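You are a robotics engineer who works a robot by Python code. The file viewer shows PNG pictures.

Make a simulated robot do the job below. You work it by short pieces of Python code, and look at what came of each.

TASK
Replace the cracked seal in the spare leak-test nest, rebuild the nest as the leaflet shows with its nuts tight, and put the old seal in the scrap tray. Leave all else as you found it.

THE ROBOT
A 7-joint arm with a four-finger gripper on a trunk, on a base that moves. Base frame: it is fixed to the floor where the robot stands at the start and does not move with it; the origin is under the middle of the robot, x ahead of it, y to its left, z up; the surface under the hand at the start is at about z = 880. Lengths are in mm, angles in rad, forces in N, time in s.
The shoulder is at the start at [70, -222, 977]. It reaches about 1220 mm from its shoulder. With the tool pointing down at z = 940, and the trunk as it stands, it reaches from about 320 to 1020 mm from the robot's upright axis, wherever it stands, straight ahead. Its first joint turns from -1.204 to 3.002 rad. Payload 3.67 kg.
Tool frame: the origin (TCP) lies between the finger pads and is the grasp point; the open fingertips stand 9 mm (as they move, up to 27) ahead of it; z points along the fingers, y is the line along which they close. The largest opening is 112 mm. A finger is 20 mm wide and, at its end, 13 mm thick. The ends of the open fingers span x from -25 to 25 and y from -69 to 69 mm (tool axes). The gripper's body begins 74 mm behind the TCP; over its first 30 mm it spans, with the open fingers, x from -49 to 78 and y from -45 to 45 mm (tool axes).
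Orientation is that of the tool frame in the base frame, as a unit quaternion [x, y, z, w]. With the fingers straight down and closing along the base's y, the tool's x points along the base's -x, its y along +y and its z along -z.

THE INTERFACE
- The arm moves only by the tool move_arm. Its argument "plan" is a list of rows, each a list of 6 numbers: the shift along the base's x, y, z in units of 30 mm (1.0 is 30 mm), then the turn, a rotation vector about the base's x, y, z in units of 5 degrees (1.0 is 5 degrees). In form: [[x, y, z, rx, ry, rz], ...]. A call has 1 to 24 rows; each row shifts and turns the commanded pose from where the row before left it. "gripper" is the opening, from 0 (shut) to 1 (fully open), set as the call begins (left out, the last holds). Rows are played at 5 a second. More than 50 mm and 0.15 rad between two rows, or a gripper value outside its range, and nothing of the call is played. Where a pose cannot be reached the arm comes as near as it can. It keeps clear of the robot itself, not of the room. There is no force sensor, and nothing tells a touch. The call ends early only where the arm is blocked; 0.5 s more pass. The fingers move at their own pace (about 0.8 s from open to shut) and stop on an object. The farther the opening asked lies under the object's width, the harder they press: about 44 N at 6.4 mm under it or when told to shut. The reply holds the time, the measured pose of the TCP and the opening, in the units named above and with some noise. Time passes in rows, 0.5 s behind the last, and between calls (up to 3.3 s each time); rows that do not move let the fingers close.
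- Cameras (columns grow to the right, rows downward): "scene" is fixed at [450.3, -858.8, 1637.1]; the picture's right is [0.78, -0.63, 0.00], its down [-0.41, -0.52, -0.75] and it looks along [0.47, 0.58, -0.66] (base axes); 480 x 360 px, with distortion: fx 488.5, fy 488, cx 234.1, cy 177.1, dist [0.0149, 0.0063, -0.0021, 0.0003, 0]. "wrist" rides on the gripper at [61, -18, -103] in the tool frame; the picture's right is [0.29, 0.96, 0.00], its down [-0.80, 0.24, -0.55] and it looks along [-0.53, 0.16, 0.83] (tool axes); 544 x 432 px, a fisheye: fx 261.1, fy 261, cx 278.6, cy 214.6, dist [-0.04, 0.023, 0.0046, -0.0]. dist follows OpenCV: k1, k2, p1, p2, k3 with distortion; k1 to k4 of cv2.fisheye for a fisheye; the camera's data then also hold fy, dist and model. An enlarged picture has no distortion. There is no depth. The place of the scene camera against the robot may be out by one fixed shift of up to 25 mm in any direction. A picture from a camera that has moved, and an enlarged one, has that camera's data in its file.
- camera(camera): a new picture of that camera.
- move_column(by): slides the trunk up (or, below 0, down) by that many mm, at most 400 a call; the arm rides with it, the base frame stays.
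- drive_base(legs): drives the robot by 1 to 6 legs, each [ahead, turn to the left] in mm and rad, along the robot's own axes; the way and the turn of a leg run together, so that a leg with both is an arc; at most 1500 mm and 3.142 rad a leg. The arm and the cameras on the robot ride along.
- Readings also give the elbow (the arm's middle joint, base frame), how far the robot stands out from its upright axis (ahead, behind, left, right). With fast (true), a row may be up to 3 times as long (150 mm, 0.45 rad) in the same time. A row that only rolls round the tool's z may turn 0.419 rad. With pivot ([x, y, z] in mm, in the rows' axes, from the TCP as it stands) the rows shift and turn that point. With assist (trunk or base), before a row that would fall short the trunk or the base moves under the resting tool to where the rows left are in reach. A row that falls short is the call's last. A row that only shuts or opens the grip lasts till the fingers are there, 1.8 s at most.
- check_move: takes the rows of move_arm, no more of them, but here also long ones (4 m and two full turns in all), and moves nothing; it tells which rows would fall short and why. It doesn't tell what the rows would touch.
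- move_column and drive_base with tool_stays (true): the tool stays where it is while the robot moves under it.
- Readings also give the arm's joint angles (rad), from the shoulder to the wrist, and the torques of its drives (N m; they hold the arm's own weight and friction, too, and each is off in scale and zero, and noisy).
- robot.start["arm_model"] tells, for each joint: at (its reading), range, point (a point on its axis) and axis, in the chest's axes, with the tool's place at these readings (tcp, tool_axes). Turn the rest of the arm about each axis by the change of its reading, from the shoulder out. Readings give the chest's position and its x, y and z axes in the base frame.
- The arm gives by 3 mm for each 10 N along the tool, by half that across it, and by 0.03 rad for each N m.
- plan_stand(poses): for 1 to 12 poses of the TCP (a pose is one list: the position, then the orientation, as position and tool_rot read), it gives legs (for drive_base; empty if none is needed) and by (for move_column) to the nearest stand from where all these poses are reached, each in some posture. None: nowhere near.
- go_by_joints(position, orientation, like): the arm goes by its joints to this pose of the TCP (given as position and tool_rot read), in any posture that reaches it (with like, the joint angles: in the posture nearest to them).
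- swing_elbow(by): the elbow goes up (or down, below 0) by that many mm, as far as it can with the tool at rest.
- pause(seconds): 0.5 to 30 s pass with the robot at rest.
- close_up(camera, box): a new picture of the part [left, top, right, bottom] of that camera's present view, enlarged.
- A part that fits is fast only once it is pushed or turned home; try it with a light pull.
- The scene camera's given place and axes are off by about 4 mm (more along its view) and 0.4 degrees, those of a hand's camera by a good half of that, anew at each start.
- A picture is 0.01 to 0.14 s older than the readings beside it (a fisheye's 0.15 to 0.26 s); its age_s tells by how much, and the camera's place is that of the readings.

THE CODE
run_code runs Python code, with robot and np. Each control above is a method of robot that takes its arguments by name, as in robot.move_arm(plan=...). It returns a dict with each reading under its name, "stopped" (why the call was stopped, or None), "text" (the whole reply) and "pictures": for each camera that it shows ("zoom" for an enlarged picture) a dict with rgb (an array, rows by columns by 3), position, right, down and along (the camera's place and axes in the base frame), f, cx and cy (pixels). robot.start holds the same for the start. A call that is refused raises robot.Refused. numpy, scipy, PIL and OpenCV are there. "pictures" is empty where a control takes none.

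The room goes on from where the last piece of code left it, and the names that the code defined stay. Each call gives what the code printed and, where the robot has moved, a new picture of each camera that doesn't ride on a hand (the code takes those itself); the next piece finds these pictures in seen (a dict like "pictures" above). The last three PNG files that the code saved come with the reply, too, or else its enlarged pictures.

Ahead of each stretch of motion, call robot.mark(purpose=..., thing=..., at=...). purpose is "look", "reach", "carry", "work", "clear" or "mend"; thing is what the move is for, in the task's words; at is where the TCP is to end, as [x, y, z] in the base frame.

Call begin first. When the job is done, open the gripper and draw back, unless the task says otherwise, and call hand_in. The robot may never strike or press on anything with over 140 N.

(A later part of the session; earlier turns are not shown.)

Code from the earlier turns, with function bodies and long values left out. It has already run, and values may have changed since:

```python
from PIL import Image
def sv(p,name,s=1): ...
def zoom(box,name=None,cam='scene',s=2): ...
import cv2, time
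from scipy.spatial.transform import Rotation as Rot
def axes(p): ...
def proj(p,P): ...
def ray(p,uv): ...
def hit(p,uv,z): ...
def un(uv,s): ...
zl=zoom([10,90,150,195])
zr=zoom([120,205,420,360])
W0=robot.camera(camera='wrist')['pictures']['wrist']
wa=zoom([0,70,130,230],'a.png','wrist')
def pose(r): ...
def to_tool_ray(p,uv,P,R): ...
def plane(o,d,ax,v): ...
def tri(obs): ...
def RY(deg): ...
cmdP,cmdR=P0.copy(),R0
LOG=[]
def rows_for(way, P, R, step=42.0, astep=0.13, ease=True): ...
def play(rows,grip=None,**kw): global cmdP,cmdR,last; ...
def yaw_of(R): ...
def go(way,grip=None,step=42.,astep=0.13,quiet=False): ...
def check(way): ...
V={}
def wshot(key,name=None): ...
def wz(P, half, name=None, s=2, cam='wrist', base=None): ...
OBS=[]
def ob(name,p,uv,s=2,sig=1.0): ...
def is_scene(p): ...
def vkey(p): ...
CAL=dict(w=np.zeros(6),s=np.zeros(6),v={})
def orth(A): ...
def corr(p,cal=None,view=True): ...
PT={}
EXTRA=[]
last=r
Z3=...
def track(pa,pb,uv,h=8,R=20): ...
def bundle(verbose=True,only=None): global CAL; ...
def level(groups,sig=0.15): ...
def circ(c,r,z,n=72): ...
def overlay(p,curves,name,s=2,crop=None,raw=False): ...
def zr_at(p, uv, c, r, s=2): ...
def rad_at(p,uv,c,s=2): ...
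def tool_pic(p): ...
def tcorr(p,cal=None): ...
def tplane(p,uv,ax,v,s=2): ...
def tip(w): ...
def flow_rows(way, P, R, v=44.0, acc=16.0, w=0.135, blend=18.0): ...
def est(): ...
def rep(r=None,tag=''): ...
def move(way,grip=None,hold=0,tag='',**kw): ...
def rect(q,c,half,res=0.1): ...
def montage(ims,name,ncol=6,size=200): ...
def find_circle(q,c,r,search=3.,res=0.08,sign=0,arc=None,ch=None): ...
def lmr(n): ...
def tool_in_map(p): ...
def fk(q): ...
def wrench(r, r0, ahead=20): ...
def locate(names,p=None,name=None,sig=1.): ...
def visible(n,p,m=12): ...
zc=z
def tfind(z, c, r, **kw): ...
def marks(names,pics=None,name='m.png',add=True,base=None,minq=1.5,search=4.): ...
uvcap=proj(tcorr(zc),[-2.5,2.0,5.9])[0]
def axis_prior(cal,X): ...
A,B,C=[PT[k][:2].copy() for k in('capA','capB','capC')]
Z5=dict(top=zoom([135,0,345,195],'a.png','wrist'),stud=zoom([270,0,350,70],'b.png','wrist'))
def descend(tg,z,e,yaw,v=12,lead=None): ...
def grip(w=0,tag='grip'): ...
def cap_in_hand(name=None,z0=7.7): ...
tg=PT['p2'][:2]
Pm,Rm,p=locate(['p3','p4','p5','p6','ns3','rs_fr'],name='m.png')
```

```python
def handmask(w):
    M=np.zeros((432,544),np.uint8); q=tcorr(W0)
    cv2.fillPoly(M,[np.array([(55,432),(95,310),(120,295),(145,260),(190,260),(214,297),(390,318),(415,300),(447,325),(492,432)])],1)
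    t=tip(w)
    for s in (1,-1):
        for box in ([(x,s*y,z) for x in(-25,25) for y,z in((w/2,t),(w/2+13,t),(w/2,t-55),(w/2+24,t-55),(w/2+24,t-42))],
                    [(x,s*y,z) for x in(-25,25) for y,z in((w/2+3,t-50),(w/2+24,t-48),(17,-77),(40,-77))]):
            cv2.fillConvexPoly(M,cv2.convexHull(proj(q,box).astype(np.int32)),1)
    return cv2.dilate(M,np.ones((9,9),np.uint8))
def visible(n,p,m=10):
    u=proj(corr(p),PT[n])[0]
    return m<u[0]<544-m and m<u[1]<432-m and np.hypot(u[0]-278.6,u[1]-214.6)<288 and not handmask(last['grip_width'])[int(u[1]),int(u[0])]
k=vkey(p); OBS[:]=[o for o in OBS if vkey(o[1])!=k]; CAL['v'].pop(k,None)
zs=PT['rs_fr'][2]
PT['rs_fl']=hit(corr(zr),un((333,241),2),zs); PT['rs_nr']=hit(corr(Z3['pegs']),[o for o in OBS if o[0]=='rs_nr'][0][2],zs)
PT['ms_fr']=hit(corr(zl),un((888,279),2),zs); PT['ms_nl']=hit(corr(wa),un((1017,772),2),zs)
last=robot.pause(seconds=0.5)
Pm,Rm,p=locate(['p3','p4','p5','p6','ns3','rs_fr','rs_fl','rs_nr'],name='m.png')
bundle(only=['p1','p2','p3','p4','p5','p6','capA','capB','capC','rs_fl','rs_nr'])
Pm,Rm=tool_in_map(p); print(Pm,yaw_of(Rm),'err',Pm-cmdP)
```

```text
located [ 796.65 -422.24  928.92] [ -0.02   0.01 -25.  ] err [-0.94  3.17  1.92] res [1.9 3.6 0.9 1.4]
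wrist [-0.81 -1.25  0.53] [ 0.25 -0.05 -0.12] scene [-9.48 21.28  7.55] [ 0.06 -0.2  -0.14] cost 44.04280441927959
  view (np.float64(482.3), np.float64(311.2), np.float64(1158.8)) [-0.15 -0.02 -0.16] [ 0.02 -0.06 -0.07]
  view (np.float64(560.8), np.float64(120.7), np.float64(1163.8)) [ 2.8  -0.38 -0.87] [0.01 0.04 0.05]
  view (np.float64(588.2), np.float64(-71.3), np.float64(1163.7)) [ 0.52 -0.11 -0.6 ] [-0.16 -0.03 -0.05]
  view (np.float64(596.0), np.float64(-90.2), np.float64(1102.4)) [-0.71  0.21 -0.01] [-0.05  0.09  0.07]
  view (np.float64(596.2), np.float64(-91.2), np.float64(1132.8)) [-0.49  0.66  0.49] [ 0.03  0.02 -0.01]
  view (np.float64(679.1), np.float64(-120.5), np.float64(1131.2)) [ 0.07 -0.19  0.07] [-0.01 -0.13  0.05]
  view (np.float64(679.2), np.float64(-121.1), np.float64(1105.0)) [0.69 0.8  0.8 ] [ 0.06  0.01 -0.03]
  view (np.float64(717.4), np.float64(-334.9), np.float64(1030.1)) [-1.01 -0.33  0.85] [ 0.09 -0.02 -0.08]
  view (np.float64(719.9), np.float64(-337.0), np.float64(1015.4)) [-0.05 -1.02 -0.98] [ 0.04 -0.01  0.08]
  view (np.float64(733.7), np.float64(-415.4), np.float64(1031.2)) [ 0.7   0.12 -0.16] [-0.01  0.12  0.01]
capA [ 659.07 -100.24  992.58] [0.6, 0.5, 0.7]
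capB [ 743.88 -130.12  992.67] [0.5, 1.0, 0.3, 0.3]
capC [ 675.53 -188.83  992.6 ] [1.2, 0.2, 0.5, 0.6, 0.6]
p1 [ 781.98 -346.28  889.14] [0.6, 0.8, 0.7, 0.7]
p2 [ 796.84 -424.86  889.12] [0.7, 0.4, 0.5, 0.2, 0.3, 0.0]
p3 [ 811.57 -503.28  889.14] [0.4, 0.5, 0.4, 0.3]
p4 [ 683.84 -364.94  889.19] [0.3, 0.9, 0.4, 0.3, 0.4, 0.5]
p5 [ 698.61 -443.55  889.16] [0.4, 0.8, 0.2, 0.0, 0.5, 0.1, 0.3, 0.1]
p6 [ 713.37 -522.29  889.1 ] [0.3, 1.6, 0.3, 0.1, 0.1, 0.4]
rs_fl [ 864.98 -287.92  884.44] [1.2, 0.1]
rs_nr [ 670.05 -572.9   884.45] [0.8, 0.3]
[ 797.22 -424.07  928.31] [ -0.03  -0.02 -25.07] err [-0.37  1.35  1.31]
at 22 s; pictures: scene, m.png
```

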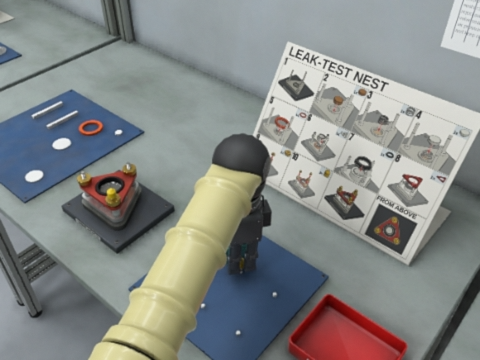

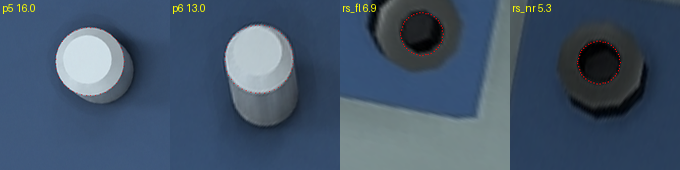

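```python
A,B,C=[PT[k][:2].copy() for k in('capA','capB','capC')]; CEN=(A+B+C)/3
free=last; tg=PT['p2'][:2]
descend(tg,912,Pm-cmdP,-25,v=6); F=wrench(last,free); print(F)
Pm,Rm,p=locate(['p3','p5','p6','rs_fl','rs_nr']); print(Pm[:2]-tg)
if F[2]<5 and np.linalg.norm(Pm[:2]-tg)<1.3:
    robot.mark(purpose='clear',thing='second cap',at=[*tg,950])
    play([[0]*6],grip=34)
    robot.mark(purpose='reach',thing='third cap',at=[*C,1001])
    move([(np.r_[cmdP[:2],965],-25,30),(np.r_[cmdP[:2]+[-35,70],1048],-25),(np.r_[C,1045],-25),(np.r_[C,1028],-25,20)],blend=30,hold=1)
    Pm,Rm,p=locate(['ns1','ns2','ns3','ns4','capC','rs_nl','p4','p5','ms_nr'],name='m.png')
    im=p['rgb'].copy(); im[handmask(last['grip_width'])>0]//=2; Image.fromarray(im).resize((1088,864)).save('a.png')
```

```text
t 22.4 cmd [ 797.21 -426.21  910.69] read [ 797.8 -425.6  911.9] cam [ 797.66 -424.92  913.94] err [0.45 1.29 3.26] rpy [ -0.04  -0.05 -25.01] cmdyaw -25.0 grip 10.6 stop None
    q [ 1.98  0.98  1.29  1.53  1.79  1.64 -2.18] tau [35.4  -8.24 22.25 -2.74 -0.36 -0.28  0.03]
[-1.8   0.55  3.71 -0.02]
  located [ 796.59 -424.21  914.36] [ -0.    -0.01 -25.02] err [-0.62  2.    3.67] res [0.3 0.1]
[-0.25  0.65]
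 t 26.2 cmd [ 675.53 -188.83 1028.  ] read [ 675.7 -190.2 1029.4] cam [ 674.42 -188.81 1030.2 ] err [-1.11  0.02  2.2 ] rpy [ -0.05   0.08 -25.06] cmdyaw -25.0 grip 33.7 stop None
    q [ 2.13  0.81  1.4   1.84  2.    1.7  -1.69] tau [35.53 -5.36 23.   -5.97 -0.04 -0.06 -0.07]
  located [ 675.24 -189.6  1029.96] [ -0.13   0.04 -25.06] err [-0.29 -0.77  1.96] res [0.6 0.6 1.3 0.4 0.6 1.3 0.6 0.2 0.6]
at 26 s; pictures: scene, m.png, a.png
```

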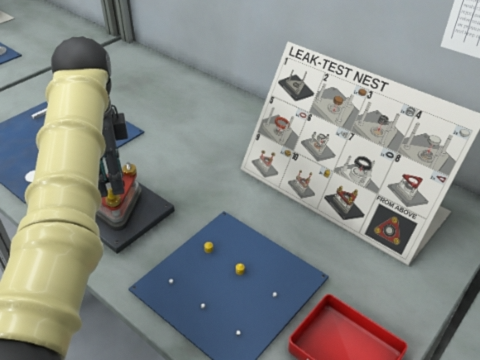

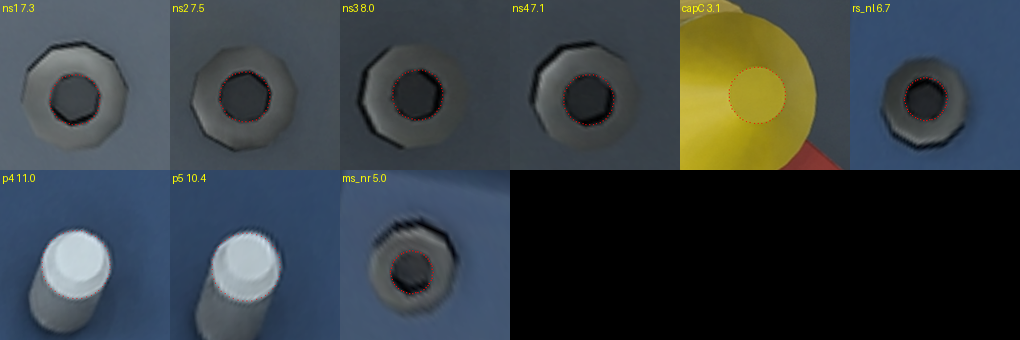

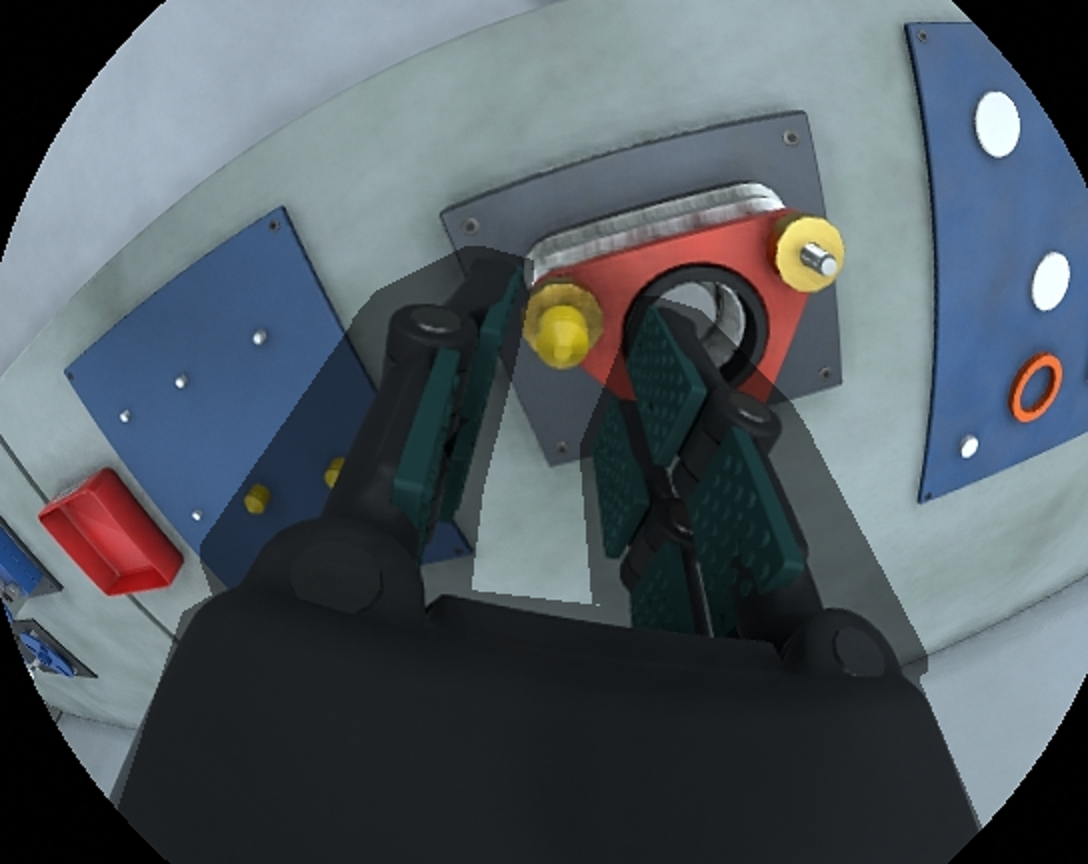

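```python
def handmask(w):
    M=np.zeros((432,544),np.uint8); q=tcorr(W0)
    cv2.fillPoly(M,[np.array([(55,432),(95,310),(120,295),(145,260),(190,260),(214,297),(390,318),(415,300),(447,325),(492,432)])],1)
    t=tip(w)
    for s in (1,-1):
        for box in ([(x,s*y,z) for x in(-24,24) for y,z in((w/2,t),(w/2+12,t),(w/2,t-52),(w/2+19,t-52),(w/2+19,t-44))],
                    [(x,s*y,z) for x in(-24,24) for y,z in((w/2+3,t-52),(w/2+18,t-50),(20,-77),(32,-77))]):
            cv2.fillConvexPoly(M,cv2.convexHull(proj(q,box).astype(np.int32)),1)
    return cv2.dilate(M,np.ones((9,9),np.uint8))
zoom([190,225,260,285],'c.png')
descend(C,1000.5,Pm-cmdP,-25); free=last
grip(); Pm,Rm,p=locate(['ns1','ns2','ns4','rs_nl','p4','p5']); z0=Pm[2]-PT['capC'][2]; cap_in_hand(z0=z0)
tg=PT['p3'][:2]; robot.mark(purpose='carry',thing='third cap',at=[*tg,912])
move([(np.r_[cmdP[:2],1013],-25,5),(np.r_[cmdP[:2],1040],-25,30),(np.r_[tg+[-45,100],1015],-25),(np.r_[tg+[0.5,-1],965],-25),(np.r_[tg+[0.5,-1],925],-25,25)],blend=30,hold=1)
Pm,Rm,p=locate(['p4','p5','p6','rs_fr','rs_fl','rs_nr'],name='m.png'); cap_in_hand(z0=z0); sv(p,'a.png',2)
```

```text
t 27.1 cmd [ 675.82 -188.05  998.54] read [ 675.8 -187.  1000.8] cam [ 674.81 -187.92  999.9 ] err [-1.01  0.13  1.36] rpy [ -0.02  -0.01 -24.97] cmdyaw -25.0 grip 33.7 stop None
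    q [ 2.1   0.82  1.38  1.87  1.97  1.66 -1.67] tau [36.06 -5.05 22.55 -5.12  0.11 -0.06  0.01]
grip width 10.6 wrench [ 0.93 -2.37  0.62  0.09]
  located [ 674.86 -188.75 1000.15] [ -0.01  -0.02 -25.07] err [-0.96 -0.7   1.61] res [0.3 0.1 0.5 0.9 0.6 0. ]
  cap in hand: top [-2.74 -0.34  7.54] 1.9 shoulder [-0.8   0.32 13.64] 2.7 bottom [-0.64  0.   26.64] 3.0
 t 31.4 cmd [ 812.07 -504.28  925.  ] read [ 812.8 -502.4  925. ] cam [ 811.11 -503.34  925.4 ] err [-0.96  0.94  0.4 ] rpy [ -0.05  -0.02 -24.93] cmdyaw -25.0 grip 10.6 stop None
    q [ 1.99  1.01  1.28  1.4   1.77  1.67 -2.33] tau [38.23 -9.81 23.53 -1.67 -0.09 -0.09 -0.09]
  located [ 811.02 -503.64  927.88] [  0.02   0.1  -24.96] err [-1.05  0.64  2.88] res [ 1.8 32.   3. ]
  cap in hand: top [-0.5   0.14  7.54] 2.3 shoulder [-0.88  0.32 13.64] 2.8 bottom [-0.56 -0.08 26.64] 3.0
at 31 s; pictures: scene, c.png, m.png, a.png
```

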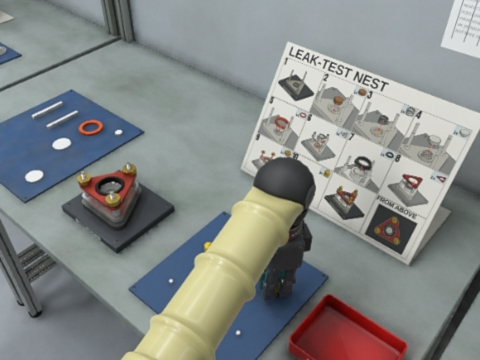

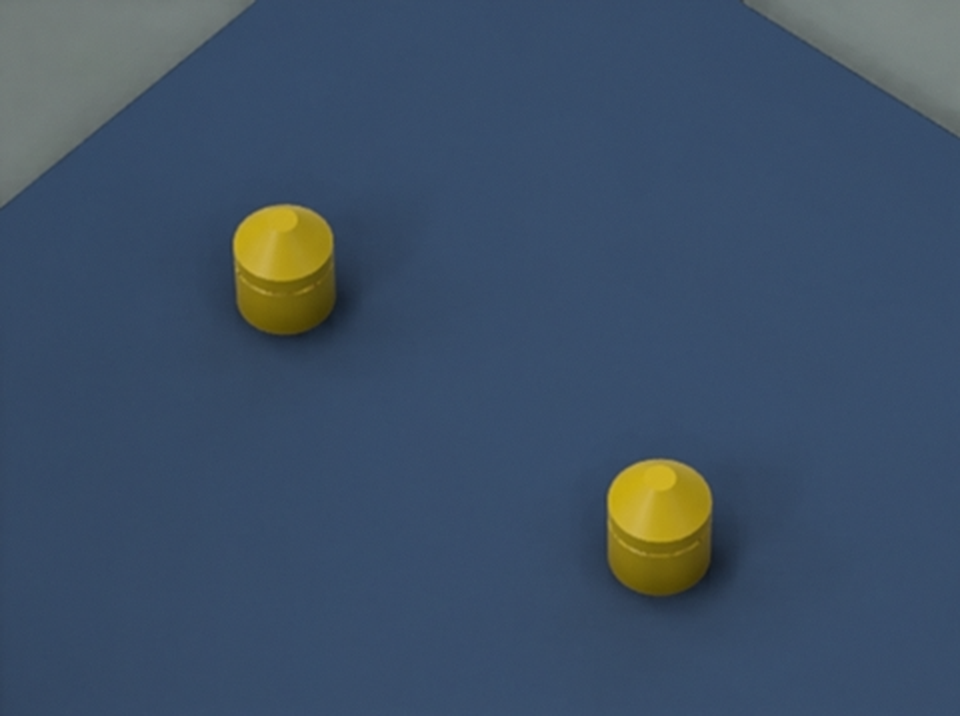

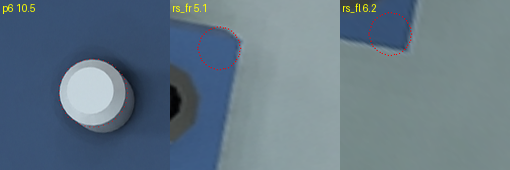

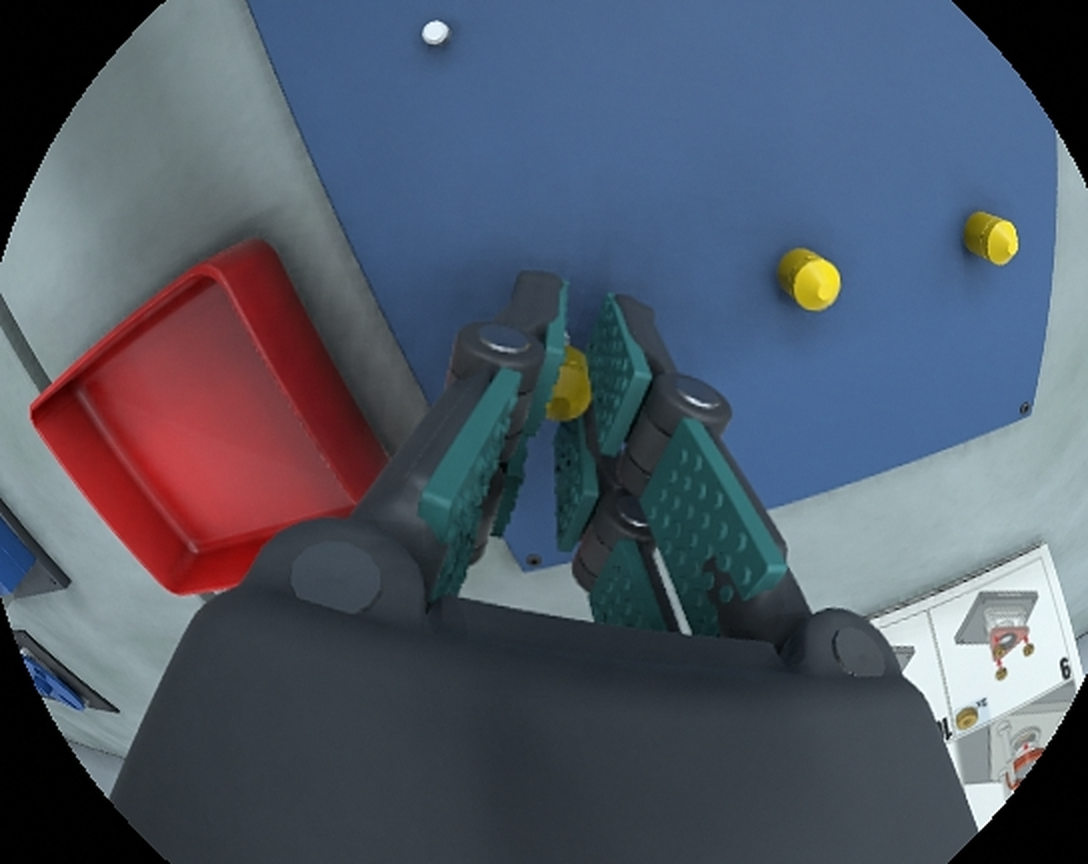

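```python
k=vkey(p); OBS[:]=[o for o in OBS if vkey(o[1])!=k]; CAL['v'].pop(k,None)
print(p['age_s'],p['position']); pold=p
last=robot.pause(seconds=0.5); rep()
p=robot.camera(camera='wrist')['pictures']['wrist']; print(p['age_s'],p['position'])
for n in ['p6','rs_fr','rs_fl']: u=proj(corr(p),PT[n])[0]; print(n,u,track(pold,p,u,5,6)-u)
print(marks(['p6','rs_fr','rs_fl'],add=False,search=10,name='m.png'))
```

```text
0.195 [ 747.7 -494.1 1028.5]
 t 31.9 cmd [ 812.07 -504.28  925.  ] read [ 812.8 -502.5  925.3] cam [ 811.15 -503.5   925.72] err [-0.92  0.77  0.72] rpy [ -0.01  -0.02 -24.96] cmdyaw -25.0 grip 10.6 stop None
    q [ 1.99  1.01  1.28  1.4   1.77  1.67 -2.33] tau [ 37.72 -10.29  22.93  -2.26  -0.04  -0.01   0.06]
0.206 [ 747.7 -494.3 1028.8]
p6 [215.6   14.75] [-3.78 -1.57]
rs_fr [267.15 286.56] [-0.82  3.62]
rs_fl [516.22 208.27] [2.75 1.98]
{'p6': array([-0.56, -1.04,  0.  ]), 'rs_fr': array([-1.77, -0.57,  0.  ]), 'rs_fl': array([-1.53, -2.01,  0.  ])}
at 32 s; pictures: scene, m.png
```

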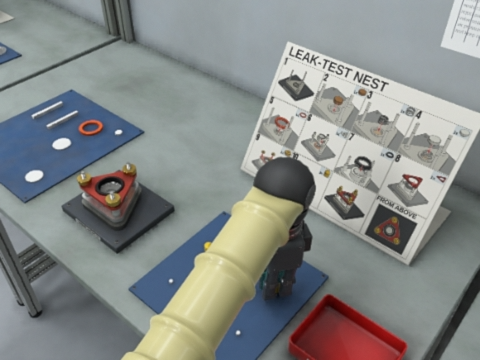

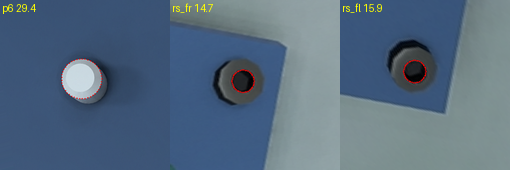

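```python
print(len(flow_rows([(np.r_[C,1013],-25,5),(np.r_[C,1040],-25,30),(np.r_[tg+[-45,100],1015],-25),(np.r_[tg+[0.5,-1],965],-25),(np.r_[tg+[0.5,-1],925],-25,25)],np.r_[C,998.5],RY(-25),blend=30)))
def settle(t=0.5):
    global last
    last=robot.pause(seconds=t)
Pm,Rm,p=locate(['p6','rs_fr','rs_fl'])
off=Rm.apply([-0.6,0.1,26.6])[:2]; print(off)
free=last
descend(tg-off,912,Pm-cmdP,-25,v=6); settle(); F=wrench(last,free); print(F)
Pm,Rm,p=locate(['p6','rs_fl','rs_fr']); print(Pm[:2]+off-tg)
```

```text
16
  located [ 811.77 -502.52  926.41] [  0.04  -0.13 -25.02] err [-0.3   1.76  1.41] res [0.6 0.9 0.3]
[ 0.65 -0.17]
 t 32.7 cmd [ 811.21 -504.86  910.59] read [ 813.  -503.5  911.6] cam [ 812.   -503.34  912.65] err [0.79 1.51 2.06] rpy [ -0.13   0.01 -25.02] cmdyaw -25.0 grip 10.6 stop None
    q [ 1.96  1.02  1.3   1.41  1.76  1.66 -2.33] tau [35.35 -7.51 21.66 -1.8  -0.44 -0.35  0.04]
[ 1.6   0.08  3.93 -0.06]
  located [ 811.88 -503.41  913.18] [ -0.13  -0.1  -25.  ] err [0.67 1.45 2.59] res [0.1 0.2]
[ 0.96 -0.31]
at 33 s; pictures: scene, 223_zoom.png, 228_zoom.png, 229_zoom.png
```

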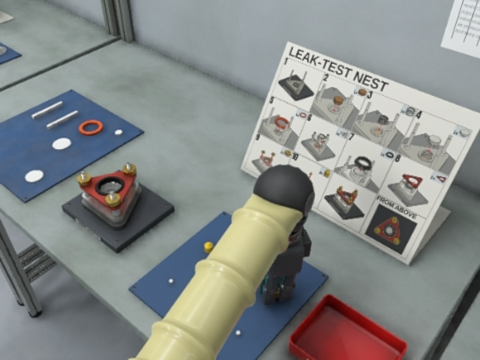

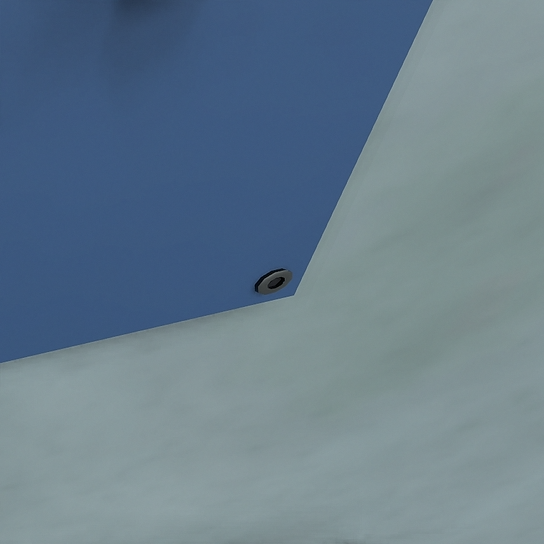

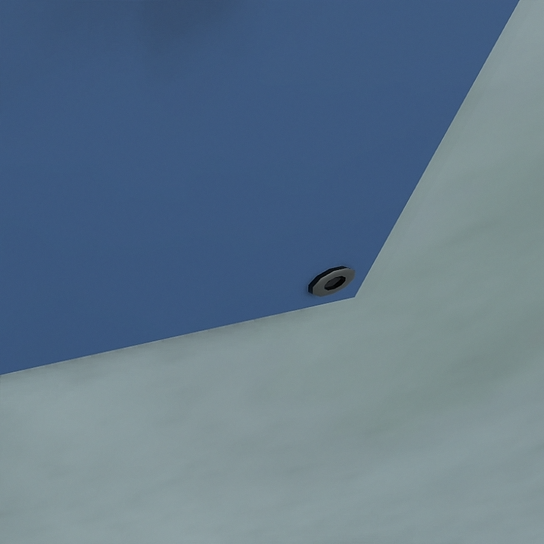

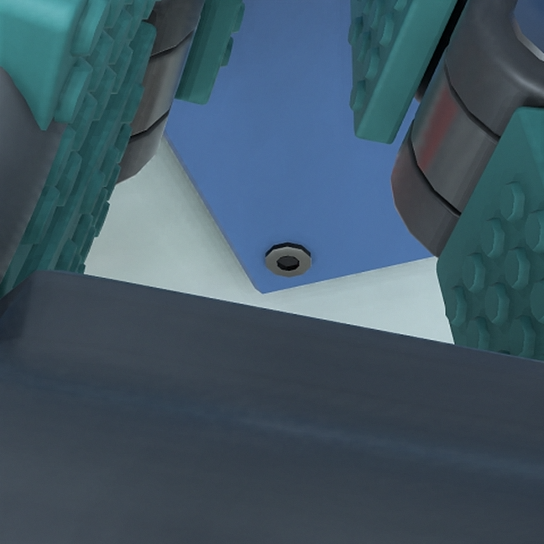

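```python
def flow_rows(way,P,R,v=44.,acc=16.,w=0.135,blend=18.):
    # way: (pos, yaw in degrees[, top speed of that stretch in mm a row]); the tool points down; corners are rounded
    X=[np.r_[P,np.radians(YAW)]]; vs=[]
    for e in way: X.append(np.r_[np.array(e[0],float),np.radians(e[1])]); vs.append(e[2] if len(e)>2 else v)
    X=np.array(X); k=v/w
    def ln(d): return max(np.linalg.norm(d[:3]),abs(d[3])*k)
    D=[X[0]]; VV=[vs[0]]
    def line(a,b,vv):
        n=max(1,int(ln(b-a)/0.3))
        for t in np.linspace(0,1,n+1)[1:]: D.append(a+(b-a)*t); VV.append(vv)
    cur=X[0]
    for i in range(1,len(X)):
        if i<len(X)-1 and blend>0:
            d0=X[i]-X[i-1]; d1=X[i+1]-X[i]
            b0=min(blend,0.45*ln(d0)); b1=min(blend,0.45*ln(d1))
            a=X[i]-d0*b0/max(ln(d0),1e-9); b=X[i]+d1*b1/max(ln(d1),1e-9); line(cur,a,vs[i-1])
            for t in np.linspace(0,1,41)[1:]: D.append((1-t)**2*a+2*t*(1-t)*X[i]+t*t*b); VV.append(vs[i-1] if t<.5 else vs[i])
            cur=b
        else: line(cur,X[i],vs[i-1]); cur=X[i]
    D=np.array(D); ds=np.array([ln(d) for d in np.diff(D,axis=0)])+1e-9; VV=np.array(VV,float)
    VV[0]=min(VV[0],6); VV[-1]=min(VV[-1],1.5)
    for i in range(len(ds)): VV[i+1]=min(VV[i+1],np.sqrt(VV[i]**2+2*acc*ds[i]))
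    for i in range(len(ds))[::-1]: VV[i]=min(VV[i],np.sqrt(VV[i+1]**2+2*acc*ds[i]))
    T=np.r_[0,np.cumsum(2*ds/(VV[1:]+VV[:-1]))]; n=max(1,int(np.ceil(T[-1])))
    Y=np.array([np.interp(np.linspace(0,T[-1],n+1),T,D[:,j]) for j in range(4)]).T
    return [list(np.r_[q[:3]/30,0,0,np.degrees(q[3])/5]) for q in np.diff(Y,axis=0)]
YAW=-25.
def play(rows,grip=None,**kw):
    global cmdP,cmdR,last,YAW
    a=dict(plan=[[float(v) for v in r] for r in rows],**kw)
    if grip is not None: a['gripper']=float(np.clip(grip/112.,0,1))
    r=robot.move_arm(**a); last=r
    for q in rows:
        cmdP=cmdP+np.array(q[:3])*30; cmdR=Rot.from_rotvec(np.radians(np.array(q[3:])*5))*cmdR; YAW+=q[5]*5
    LOG.append((cmdP.copy(),cmdR,{k:v for k,v in r.items() if k!='pictures'}))
    return r
def move(way,grip=None,hold=0,tag='',rest=False,dry=False,**kw):
    rows=flow_rows(way,cmdP,cmdR,**kw)+[[0]*6]*hold
    fast=max(abs(q[5]) for q in rows)*5>8.5
    if dry:
        print(len(rows),'rows, fast',fast, robot.check_move(plan=[[float(v) for v in q] for q in rows[:24]])['text']); return
    while rows:
        r=play(rows[:24],grip,**(dict(fast=True) if fast else {})); rows=rows[24:]
        if r['stopped']: print('STOPPED',r['text']); rep(r,tag); raise RuntimeError('stopped')
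    if rest: settle()
    return rep(last,tag)
robot.mark(purpose='clear',thing='third cap',at=[*tg,950])
play([[0]*6],grip=34)
way=[(np.r_[cmdP[:2],965],-25,30),(np.r_[cmdP[:2]+[-40,110],1035],-115),(np.r_[A,1040],-268),(np.r_[A,1022],-268,20)]
move(way,w=0.3,blend=30,dry=True)
```

```text
19 rows, fast True every row is in reach
at 34 s; pictures: scene
```

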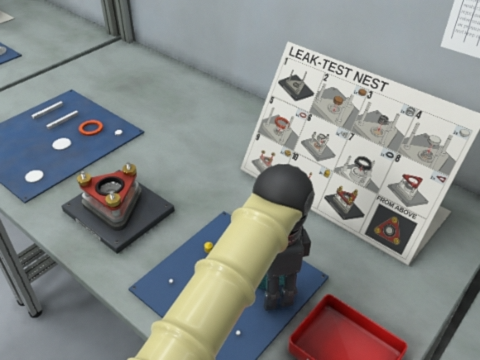

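```python
robot.mark(purpose='reach',thing='first nut',at=[*A,991])
move([(np.r_[cmdP[:2],950],-25,30)]+way[1:],w=0.3,blend=25,grip=44,rest=True)
print(last['text'])
NS=['ns1','ns2','ns3','ns4']; 
Pm,Rm,p=locate(NS+['ms_nr','ms_fr','rs_nl','rs_fl','p4','p5'],name='m.png'); sv(p,'a.png',2)
Z6={n:wz(np.r_[c,975],50,base=p) for n,c in dict(A=A,B=B,C=C).items()}; sv(Z6['A'],'b.png',2)
```

```text
t 38.5 cmd [ 659.07 -100.24 1022.  ] read [ 659.1  -98.6 1024.2] cam [ 656.1   -97.49 1023.38] err [-2.97  2.74  1.38] rpy [-0.08 -0.1  92.15] cmdyaw 92.0 grip 43.8 stop None
    q [2.42 0.6  1.02 1.86 2.23 1.41 2.54] tau [33.41 -4.3  20.34 -9.58 -0.08 -0.03  0.16]
time_s: 38.5
position: [659.1, -98.6, 1024.2]
tool_rot: [0.72, -0.694, 0.0, -0.002]
grip_width: 43.8
joint angles: [2.421, 0.597, 1.021, 1.859, 2.225, 1.407, 2.545]
joint torques: [33.41, -4.3, 20.34, -9.58, -0.08, -0.03, 0.16]
elbow: [381.1, -488.8, 1304.2]
trunk travel left (down, up): [-425.0, 415.0]
robot x, y, heading: [-2.2, -1.1, 0.006]
stands out: [717.0, 280.0, 300.0, 581.0]
chest position: [1.8, -0.9, 977.6]
chest axes: [[1.0, 0.0, -0.0002], [0.0, 1.0, 0.0004], [0.0002, -0.0004, 1.0]]
  located [ 657.47  -98.97 1023.67] [-0.14 -0.04 92.28] err [-1.6   1.26  1.67] res [0.7 3.4 2.6]
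at 39 s; pictures: scene, m.png, a.png, b.png
```

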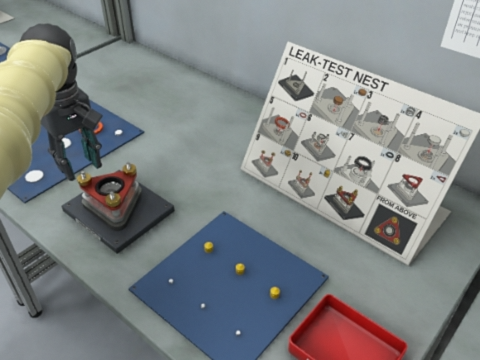

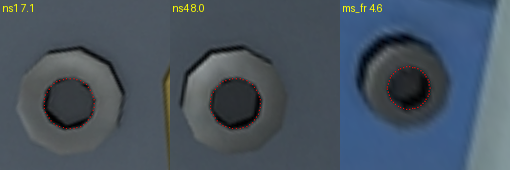

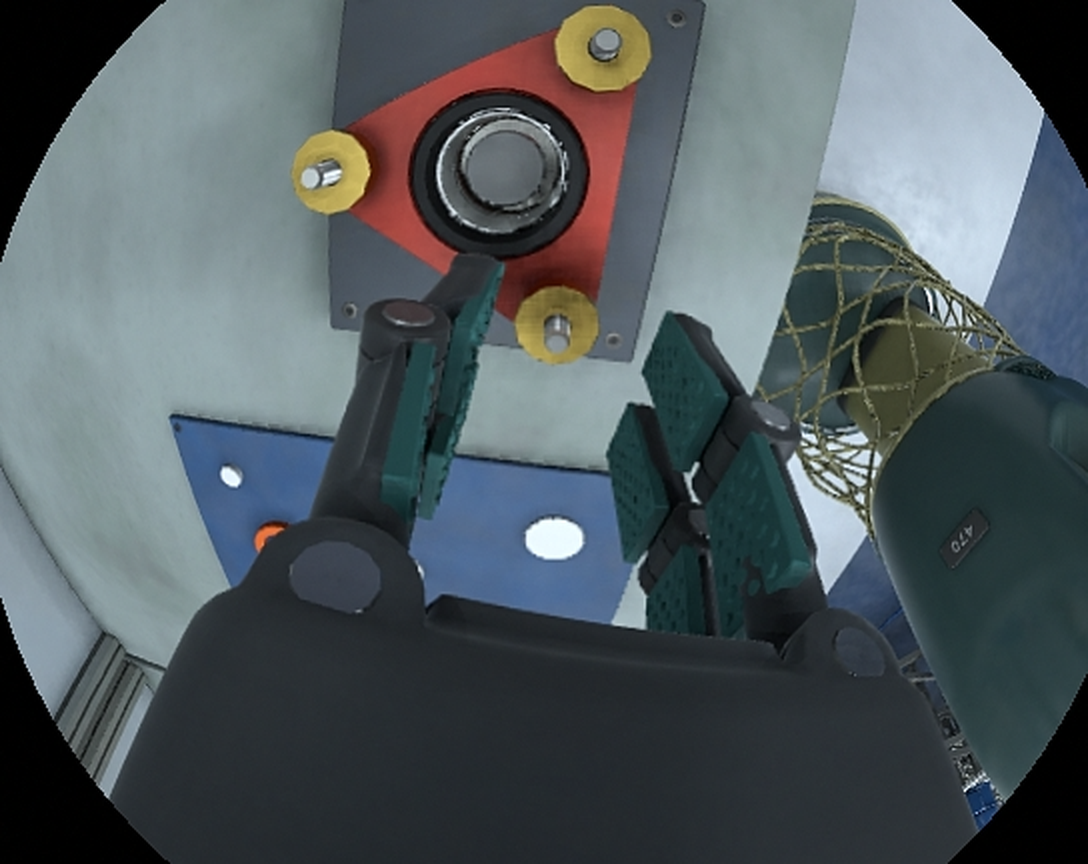

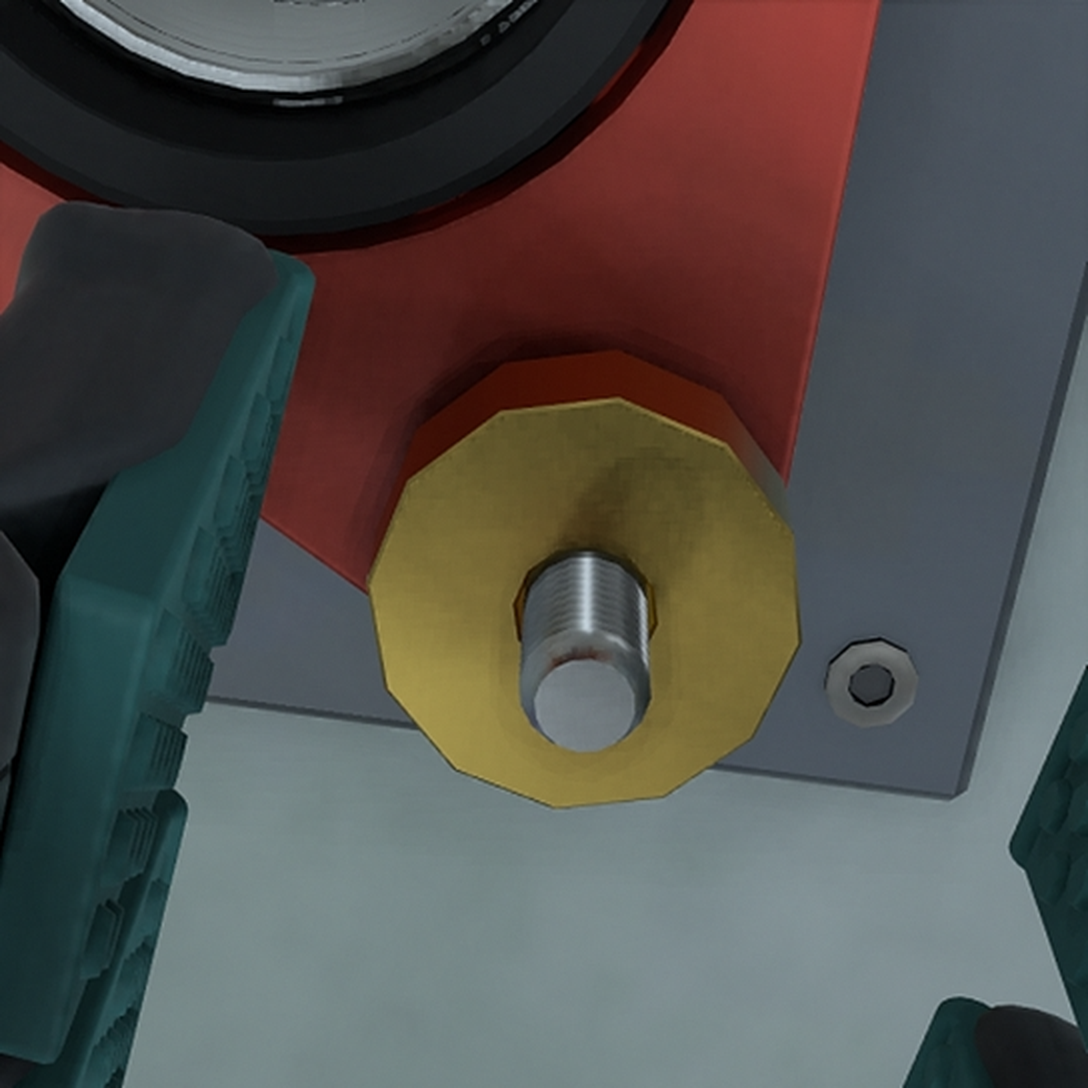

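```python
X,e=tri([(corr(Z5['stud']),un((536,518),2)),(corr(Z6['A']),un((585,706),2))]); print('stud top',X,e)
for n,c in dict(A=A,B=B,C=C).items(): PT['s'+n]=np.r_[c,X[2]]
_l=lmr
def lmr(n):
    if n in('sA','sB','sC'): return 3.0,0
    return _l(n)
print(marks(['sA','sB','sC'],{'s'+k:v for k,v in Z6.items()},name='m.png')); print(marks(['sA'],{'sA':Z5['stud']},name=None))
print(marks(['ns2'],base=p,name=None))
# the studs are upright, under where the caps were
def upright(cal,X): return [ (X['s'+k][i]-X['cap'+k][i])/0.3 for k in 'ABC' if 's'+k in X for i in (0,1)]
EXTRA.append(upright); EXTRA.append(level([['sA','sB','sC']]))
zs_=wz(PT['sB'],40,cam='scene',name='c.png')
for k in 'ABC':
    Xs,s,v=find_circle(corr(zs_),PT['s'+k],3.0,search=2); print(k,Xs-PT['s'+k],s)
# drop the lagging view at the second peg and any far-off observation
bad=[o for o in OBS if o[0] in PT and np.linalg.norm(proj(corr(o[1]),PT[o[0]])[0]-o[2])/o[3]>6]; print([(o[0]) for o in bad]); OBS[:]=[o for o in OBS if not any(o is b for b in bad)]
t0=time.time(); bundle(only=['sA','capA','capB','capC','ns1','ns2','ns3','ns4','p1','p4','p5','p6','ms_fr']); print(time.time()-t0)
Pm,Rm=tool_in_map(p); print(Pm,yaw_of(Rm),'err',Pm-cmdP)
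```

```text
stud top [ 658.92 -100.41  984.81] [np.float64(0.06), np.float64(0.06)]
{'sA': array([-0.24, -0.16,  0.  ]), 'sB': array([-0.88,  0.48,  0.  ]), 'sC': array([0.  , 0.96, 0.  ])}
{'sA': array([-0.08, -0.24,  0.  ])}
{}
A [-1.52 -1.52  0.  ] 3.022594808080857
B [-1.36 -1.2   0.  ] 2.891371233458607
C [-1.2  -1.12  0.  ] 2.7180616335652146
['sB', 'sC']
wrist [-0.68 -1.33 -1.65] [ 0.21 -0.06 -0.12] scene [-10.67  20.1    4.84] [ 0.04 -0.18 -0.14] cost 55.060027153462144
  view (np.float64(482.3), np.float64(311.2), np.float64(1158.8)) [ 0.06 -0.05 -0.12] [ 0.03  0.   -0.07]
  view (np.float64(560.8), np.float64(120.7), np.float64(1163.8)) [ 3.36 -0.49 -0.67] [-0.    0.05  0.05]
  view (np.float64(588.2), np.float64(-71.3), np.float64(1163.7)) [ 0.65 -0.24 -0.56] [-0.14 -0.03 -0.05]
  view (np.float64(596.0), np.float64(-90.2), np.float64(1102.4)) [-0.63  0.07  0.08] [-0.03  0.09  0.07]
  view (np.float64(596.2), np.float64(-91.2), np.float64(1132.8)) [-0.36  0.5   0.54] [ 0.04  0.02 -0.01]
  view (np.float64(611.2), np.float64(-179.5), np.float64(1133.4)) [-0.42  0.41  0.68] [-0.02 -0.08 -0.04]
  view (np.float64(611.3), np.float64(-179.2), np.float64(1102.9)) [-0.11  0.13 -0.15] [-0.01  0.03 -0.1 ]
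  view (np.float64(676.7), np.float64(-158.3), np.float64(1126.4)) [-0.03 -0.02 -0.41] [0.01 0.01 0.02]
  view (np.float64(679.1), np.float64(-120.5), np.float64(1131.2)) [ 0.18 -0.32  0.09] [-0.01 -0.13  0.05]
  view (np.float64(679.2), np.float64(-121.1), np.float64(1105.0)) [0.78 0.67 0.86] [ 0.06  0.01 -0.03]
  view (np.float64(717.4), np.float64(-334.9), np.float64(1030.1)) [-1.2  -0.33  1.01] [ 0.1  -0.02 -0.08]
  view (np.float64(719.9), np.float64(-337.0), np.float64(1015.4)) [-0.22 -1.03 -0.8 ] [ 0.05 -0.01  0.09]
  view (np.float64(733.7), np.float64(-415.4), np.float64(1031.2)) [0.5  0.11 0.04] [-0.    0.09 -0.02]
  view (np.float64(734.2), np.float64(-415.6), np.float64(1017.0)) [ 0.2  -0.59 -0.73] [0.08 0.02 0.03]
  view (np.float64(747.7), np.float64(-494.3), np.float64(1028.8)) [0.58 0.44 0.03] [-0.1   0.02  0.06]
  view (np.float64(748.5), np.float64(-493.8), np.float64(1015.7)) [-0.27  0.05 -0.24] [-0.01 -0.01  0.02]
capA [657.81 -99.85 994.22] [0.7, 0.6, 0.7]
capB [ 742.69 -129.75  994.29] [0.6, 1.1, 0.4, 0.4]
capC [ 674.28 -188.44  994.24] [1.4, 0.0, 0.6, 0.7, 0.6, 0.3]
ms_fr [876.17  76.14 886.  ] [0.1, 0.1]
ns1 [619.88 -73.17 897.77] [1.4, 0.6, 0.6, 0.2, 0.5, 0.2, 0.4, 0.1, 0.5]
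ns2 [ 648.66 -226.72  897.81] [1.3, 0.2, 0.5, 0.7, 0.2, 0.3, 0.5, 0.1]
ns3 [ 777.37 -202.46  897.81] [0.2, 0.7, 0.2, 0.2, 0.4]
ns4 [748.68 -49.09 897.84] [0.7, 0.6, 0.3, 0.2, 0.4, 0.3, 0.3]
p1 [ 780.92 -346.21  890.6 ] [0.6, 0.9, 0.7, 0.7]
p4 [ 682.67 -364.89  890.64] [0.3, 0.9, 0.4, 0.4, 0.2, 0.5, 0.5, 0.4]
p5 [ 697.45 -443.59  890.6 ] [0.6, 0.8, 0.2, 0.1, 0.4, 0.2, 0.1, 0.1, 0.1, 0.0]
p6 [ 712.23 -522.5   890.53] [0.5, 1.6, 0.4, 0.1, 0.2, 0.4, 0.3, 0.1]
sA [657.69 -99.99 985.94] [0.2, 0.1]
23.74466061592102
[ 656.19  -97.73 1023.7 ] [-0.06 -0.08 92.13] err [-2.88  2.5   1.7 ]
at 39 s; pictures: m.png, c.png
```

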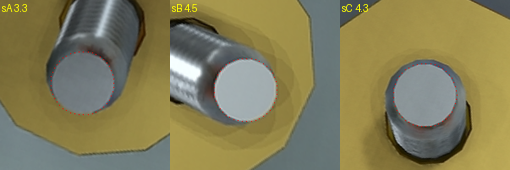

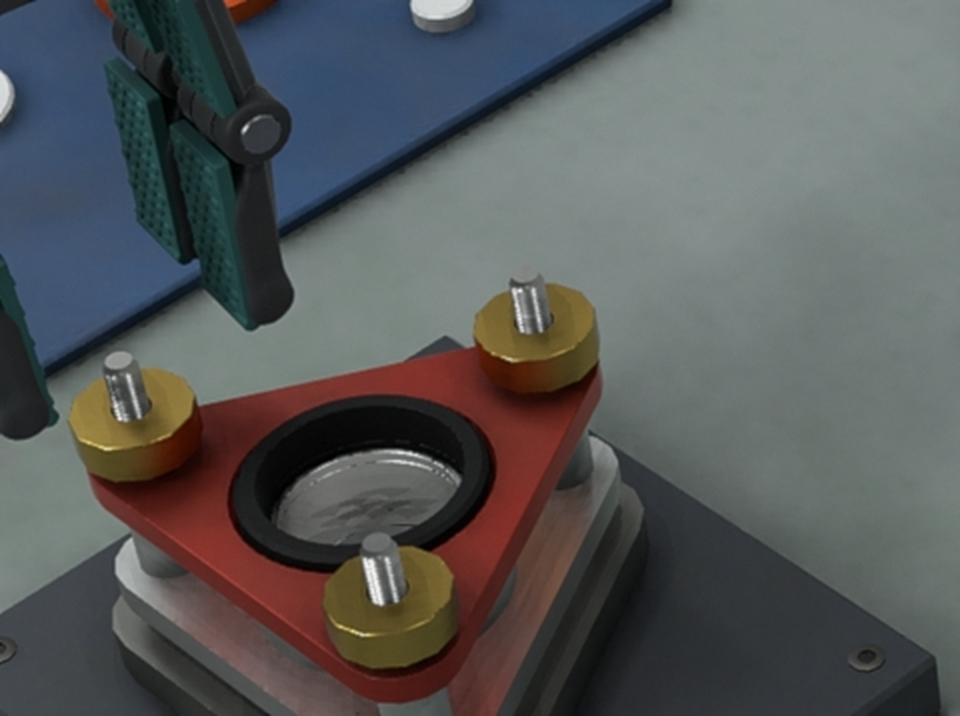

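```python
g1=V['g1'][0]
def axis_prior(cal,X):
    q=corr(g1,cal); m=tcorr(g1,cal); R=axes(q).T@axes(m); Pt=q['position']-R@m['position']; z0=Pt[2]-X['capA'][2]
    h=plane(m['position'],ray(tcorr(zc,cal),uvcap),2,z0); return list(h[:2]/0.4)+[(X['p1'][2]-890.7)/0.5]
EXTRA[1]=axis_prior
for n,c in dict(A='capA',B='capB',C='capC').items(): PT['s'+n]=np.r_[PT[c][:2],PT['sA'][2]]
marks(['sB','sC'],{'s'+k:v for k,v in Z6.items()},name=None)
for k in 'ABC':
    Xs,s,v=find_circle(corr(zs_),PT['s'+k],3.0,search=2.5); print(k,Xs-PT['s'+k],s); OBS.append(('s'+k,zs_,proj(corr(zs_),Xs)[0],1.5))
import io,contextlib
def qb(only):
    f=io.StringIO()
    with contextlib.redirect_stdout(f): bundle(only=only)
    print('\n'.join(l for l in f.getvalue().split('\n') if not l.startswith('  view')))
qb(['sA','sB','sC','capA','capB','capC','ns1','ns2','ns3','ns4','p1','p2','p3','p4','p5','p6'])
Pm,Rm=tool_in_map(p); print(Pm,yaw_of(Rm),'err',Pm-cmdP)
A,B,C=[PT[k][:2].copy() for k in('sA','sB','sC')]; CEN=(A+B+C)/3; print(CEN,[np.linalg.norm(v-CEN) for v in (A,B,C)])
cor6=[(500,408),(618,398),(728,445),(797,535),(801,643),(752,739),(665,798),(558,808),(458,770),(389,688),(369,583),(407,480)]
cor5=[(443,252),(573,238),(684,319),(741,463),(731,627),(665,765),(562,848),(443,857),(338,793),(275,667),(272,507),(329,352)]
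for z in (968,969,970,971):
    for pp,cs in ((Z6['A'],cor6),(Z5['stud'],cor5)):
        X=np.array([hit(corr(pp),un(u,2),z) for u in cs]); c=X.mean(0); print(z,c[:2]-A,np.linalg.norm(X-c,axis=1).mean().round(2),np.round(np.mean((np.degrees(np.arctan2(*(X-c)[:,1::-1].T))+0)%30),1))
print('nut bottom',zr_at(Z6['A'],(620,350),A,13.9),'top',zr_at(Z6['A'],(618,398),A,13.9))
```

```text
A [-1.3 -0.9  0. ] 2.966532054178947
B [-2.5  -2.26  0.  ] 2.603747562627453
C [-0.98 -0.66  0.  ] 2.67214154603625
wrist [-0.52 -1.24 -1.59] [ 0.17 -0.07 -0.13] scene [-10.29  19.44   4.66] [ 0.02 -0.18 -0.12] cost 66.24190168720997
capA [657.96 -99.65 994.35] [1.4, 0.6, 0.8]
capB [ 742.79 -129.55  994.45] [1.4, 1.2, 0.3, 0.5]
capC [ 674.41 -188.2   994.39] [2.3, 0.0, 0.6, 0.7, 0.5, 0.2]
ns1 [620.11 -73.03 897.85] [1.1, 0.6, 0.6, 0.2, 0.4, 0.3, 0.5, 0.2, 0.4]
ns2 [ 648.89 -226.55  897.9 ] [1.0, 0.2, 0.5, 0.7, 0.2, 0.3, 0.5, 0.1]
ns3 [ 777.66 -202.3   897.87] [0.2, 0.7, 0.2, 0.2, 0.2]
ns4 [748.86 -48.95 897.93] [0.7, 0.4, 0.6, 0.2, 0.6, 0.4, 0.6]
p1 [ 781.22 -346.13  890.68] [0.5, 0.9, 0.7, 0.7]
p2 [ 796.14 -424.87  890.67] [0.6, 0.5, 0.6, 0.3, 0.4, 0.3]
p3 [ 810.91 -503.51  890.69] [0.5, 0.6, 0.4, 0.3]
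p4 [ 682.93 -364.78  890.7 ] [0.2, 0.9, 0.3, 0.4, 0.2, 0.6, 0.5, 0.4]
p5 [ 697.71 -443.52  890.68] [0.5, 0.8, 0.2, 0.1, 0.4, 0.1, 0.1, 0.1, 0.0, 0.1]
p6 [ 712.49 -522.44  890.62] [0.5, 1.7, 0.3, 0.1, 0.2, 0.4, 0.3, 0.1]
sA [657.68 -99.66 985.02] [0.4, 0.4, 1.7]
sB [ 742.55 -129.44  984.96] [0.4, 4.0]
sC [ 674.21 -187.98  985.  ] [0.1, 0.7]

[ 656.43  -97.9  1023.49] [-0.1  -0.12 92.1 ] err [-2.65  2.34  1.49]
[ 691.48 -139.03] [np.float64(51.88298622692432), np.float64(51.95723537234772), np.float64(51.910597719057264)]
968 [-0.46  1.1 ] 14.17 10.7
968 [-0.29  0.46] 14.18 10.7
969 [-0.33  0.71] 14.08 10.7
969 [-0.17  0.33] 14.09 10.7
970 [-0.19  0.32] 13.99 10.7
970 [-0.05  0.2 ] 14.0 10.7
971 [-0.06 -0.06] 13.91 10.7
971 [0.07 0.07] 13.92 10.7
nut bottom [961.22 871.33] top [970.9  885.89]
at 39 s; pictures: none, as the robot has not moved
```

```python
descend(A,990,Pm-cmdP,YAW); free=last
grip(); settle(); Pm,Rm,p=locate(NS+['sB','sC','ms_fr']); print(Pm[:2]-A,wrench(last,free))
z=wz(np.r_[A,970],60,'a.png')
robot.mark(purpose='work',thing='first nut',at=[*A,992])
def turn(deg,dz=0,step=20.,first=None,tag='turn',grip=None):
    n=max(1,int(np.ceil(abs(deg)/step))); rows=[[0,0,0,0,0,deg/n/5]]*n
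    if dz: rows=[[0,0,dz/n/30,0,0,deg/n/5]]*n
    r=play(rows,grip,**(dict(fast=True) if dz and abs(deg/n)>8.5 else {}))
    Pe,Re=rep(r,tag); print('    wrench',wrench(r,free),'yaw lag %.2f'%((yaw_of(Re)[2]-YAW+180)%360-180))
    if r['stopped']: print(r['text'])
    return r
turn(8,step=4); turn(32,step=8)
z=wz(np.r_[A,970],60,'b.png')
```

```text
t 39.8 cmd [ 660.33 -102.    988.51] read [ 659.9 -100.5  991.4] cam [659.02 -99.45 991.  ] err [-1.31  2.55  2.49] rpy [-0.09 -0.12 92.16] cmdyaw 92.0 grip 43.8 stop None
    q [2.4  0.6  0.99 1.89 2.19 1.36 2.56] tau [34.24 -3.74 20.05 -8.95 -0.15 -0.18  0.05]
grip width 25.6 wrench [-1.19  2.19 -2.03  0.09]
  located [657.88 -99.52 990.48] [ 0.01 -0.16 92.14] err [-2.45  2.49  1.97] res [0.5 0.4 0.3 0.3]
[0.2  0.15] [-1.81  2.15 -1.7   0.12]
turn t 41.6 cmd [ 660.33 -102.    988.51] read [ 659.3 -101.2  990.4] cam [657.94 -99.77 990.1 ] err [-2.39  2.23  1.58] rpy [ -0.11  -0.12 100.09] cmdyaw 100.0 grip 25.6 stop None
    q [2.38 0.61 1.02 1.89 2.18 1.37 2.43] tau [33.38 -3.3  19.2  -8.61 -0.45 -0.1  -0.04]
    wrench [-0.77  0.88  1.64 -0.1 ] yaw lag 0.09
turn t 42.7 cmd [ 660.33 -102.    988.51] read [ 659.5 -101.   990.6] cam [ 657.8  -100.46  990.54] err [-2.53  1.54  2.03] rpy [  0.03  -0.12 132.25] cmdyaw 132.0 grip 25.6 stop None
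    q [2.31 0.64 1.11 1.89 2.13 1.44 1.91] tau [33.21 -3.03 18.78 -8.72 -0.33  0.35  0.11]
    wrench [0.36 2.27 1.49 0.06] yaw lag 0.25
at 43 s; pictures: scene, a.png, b.png
```

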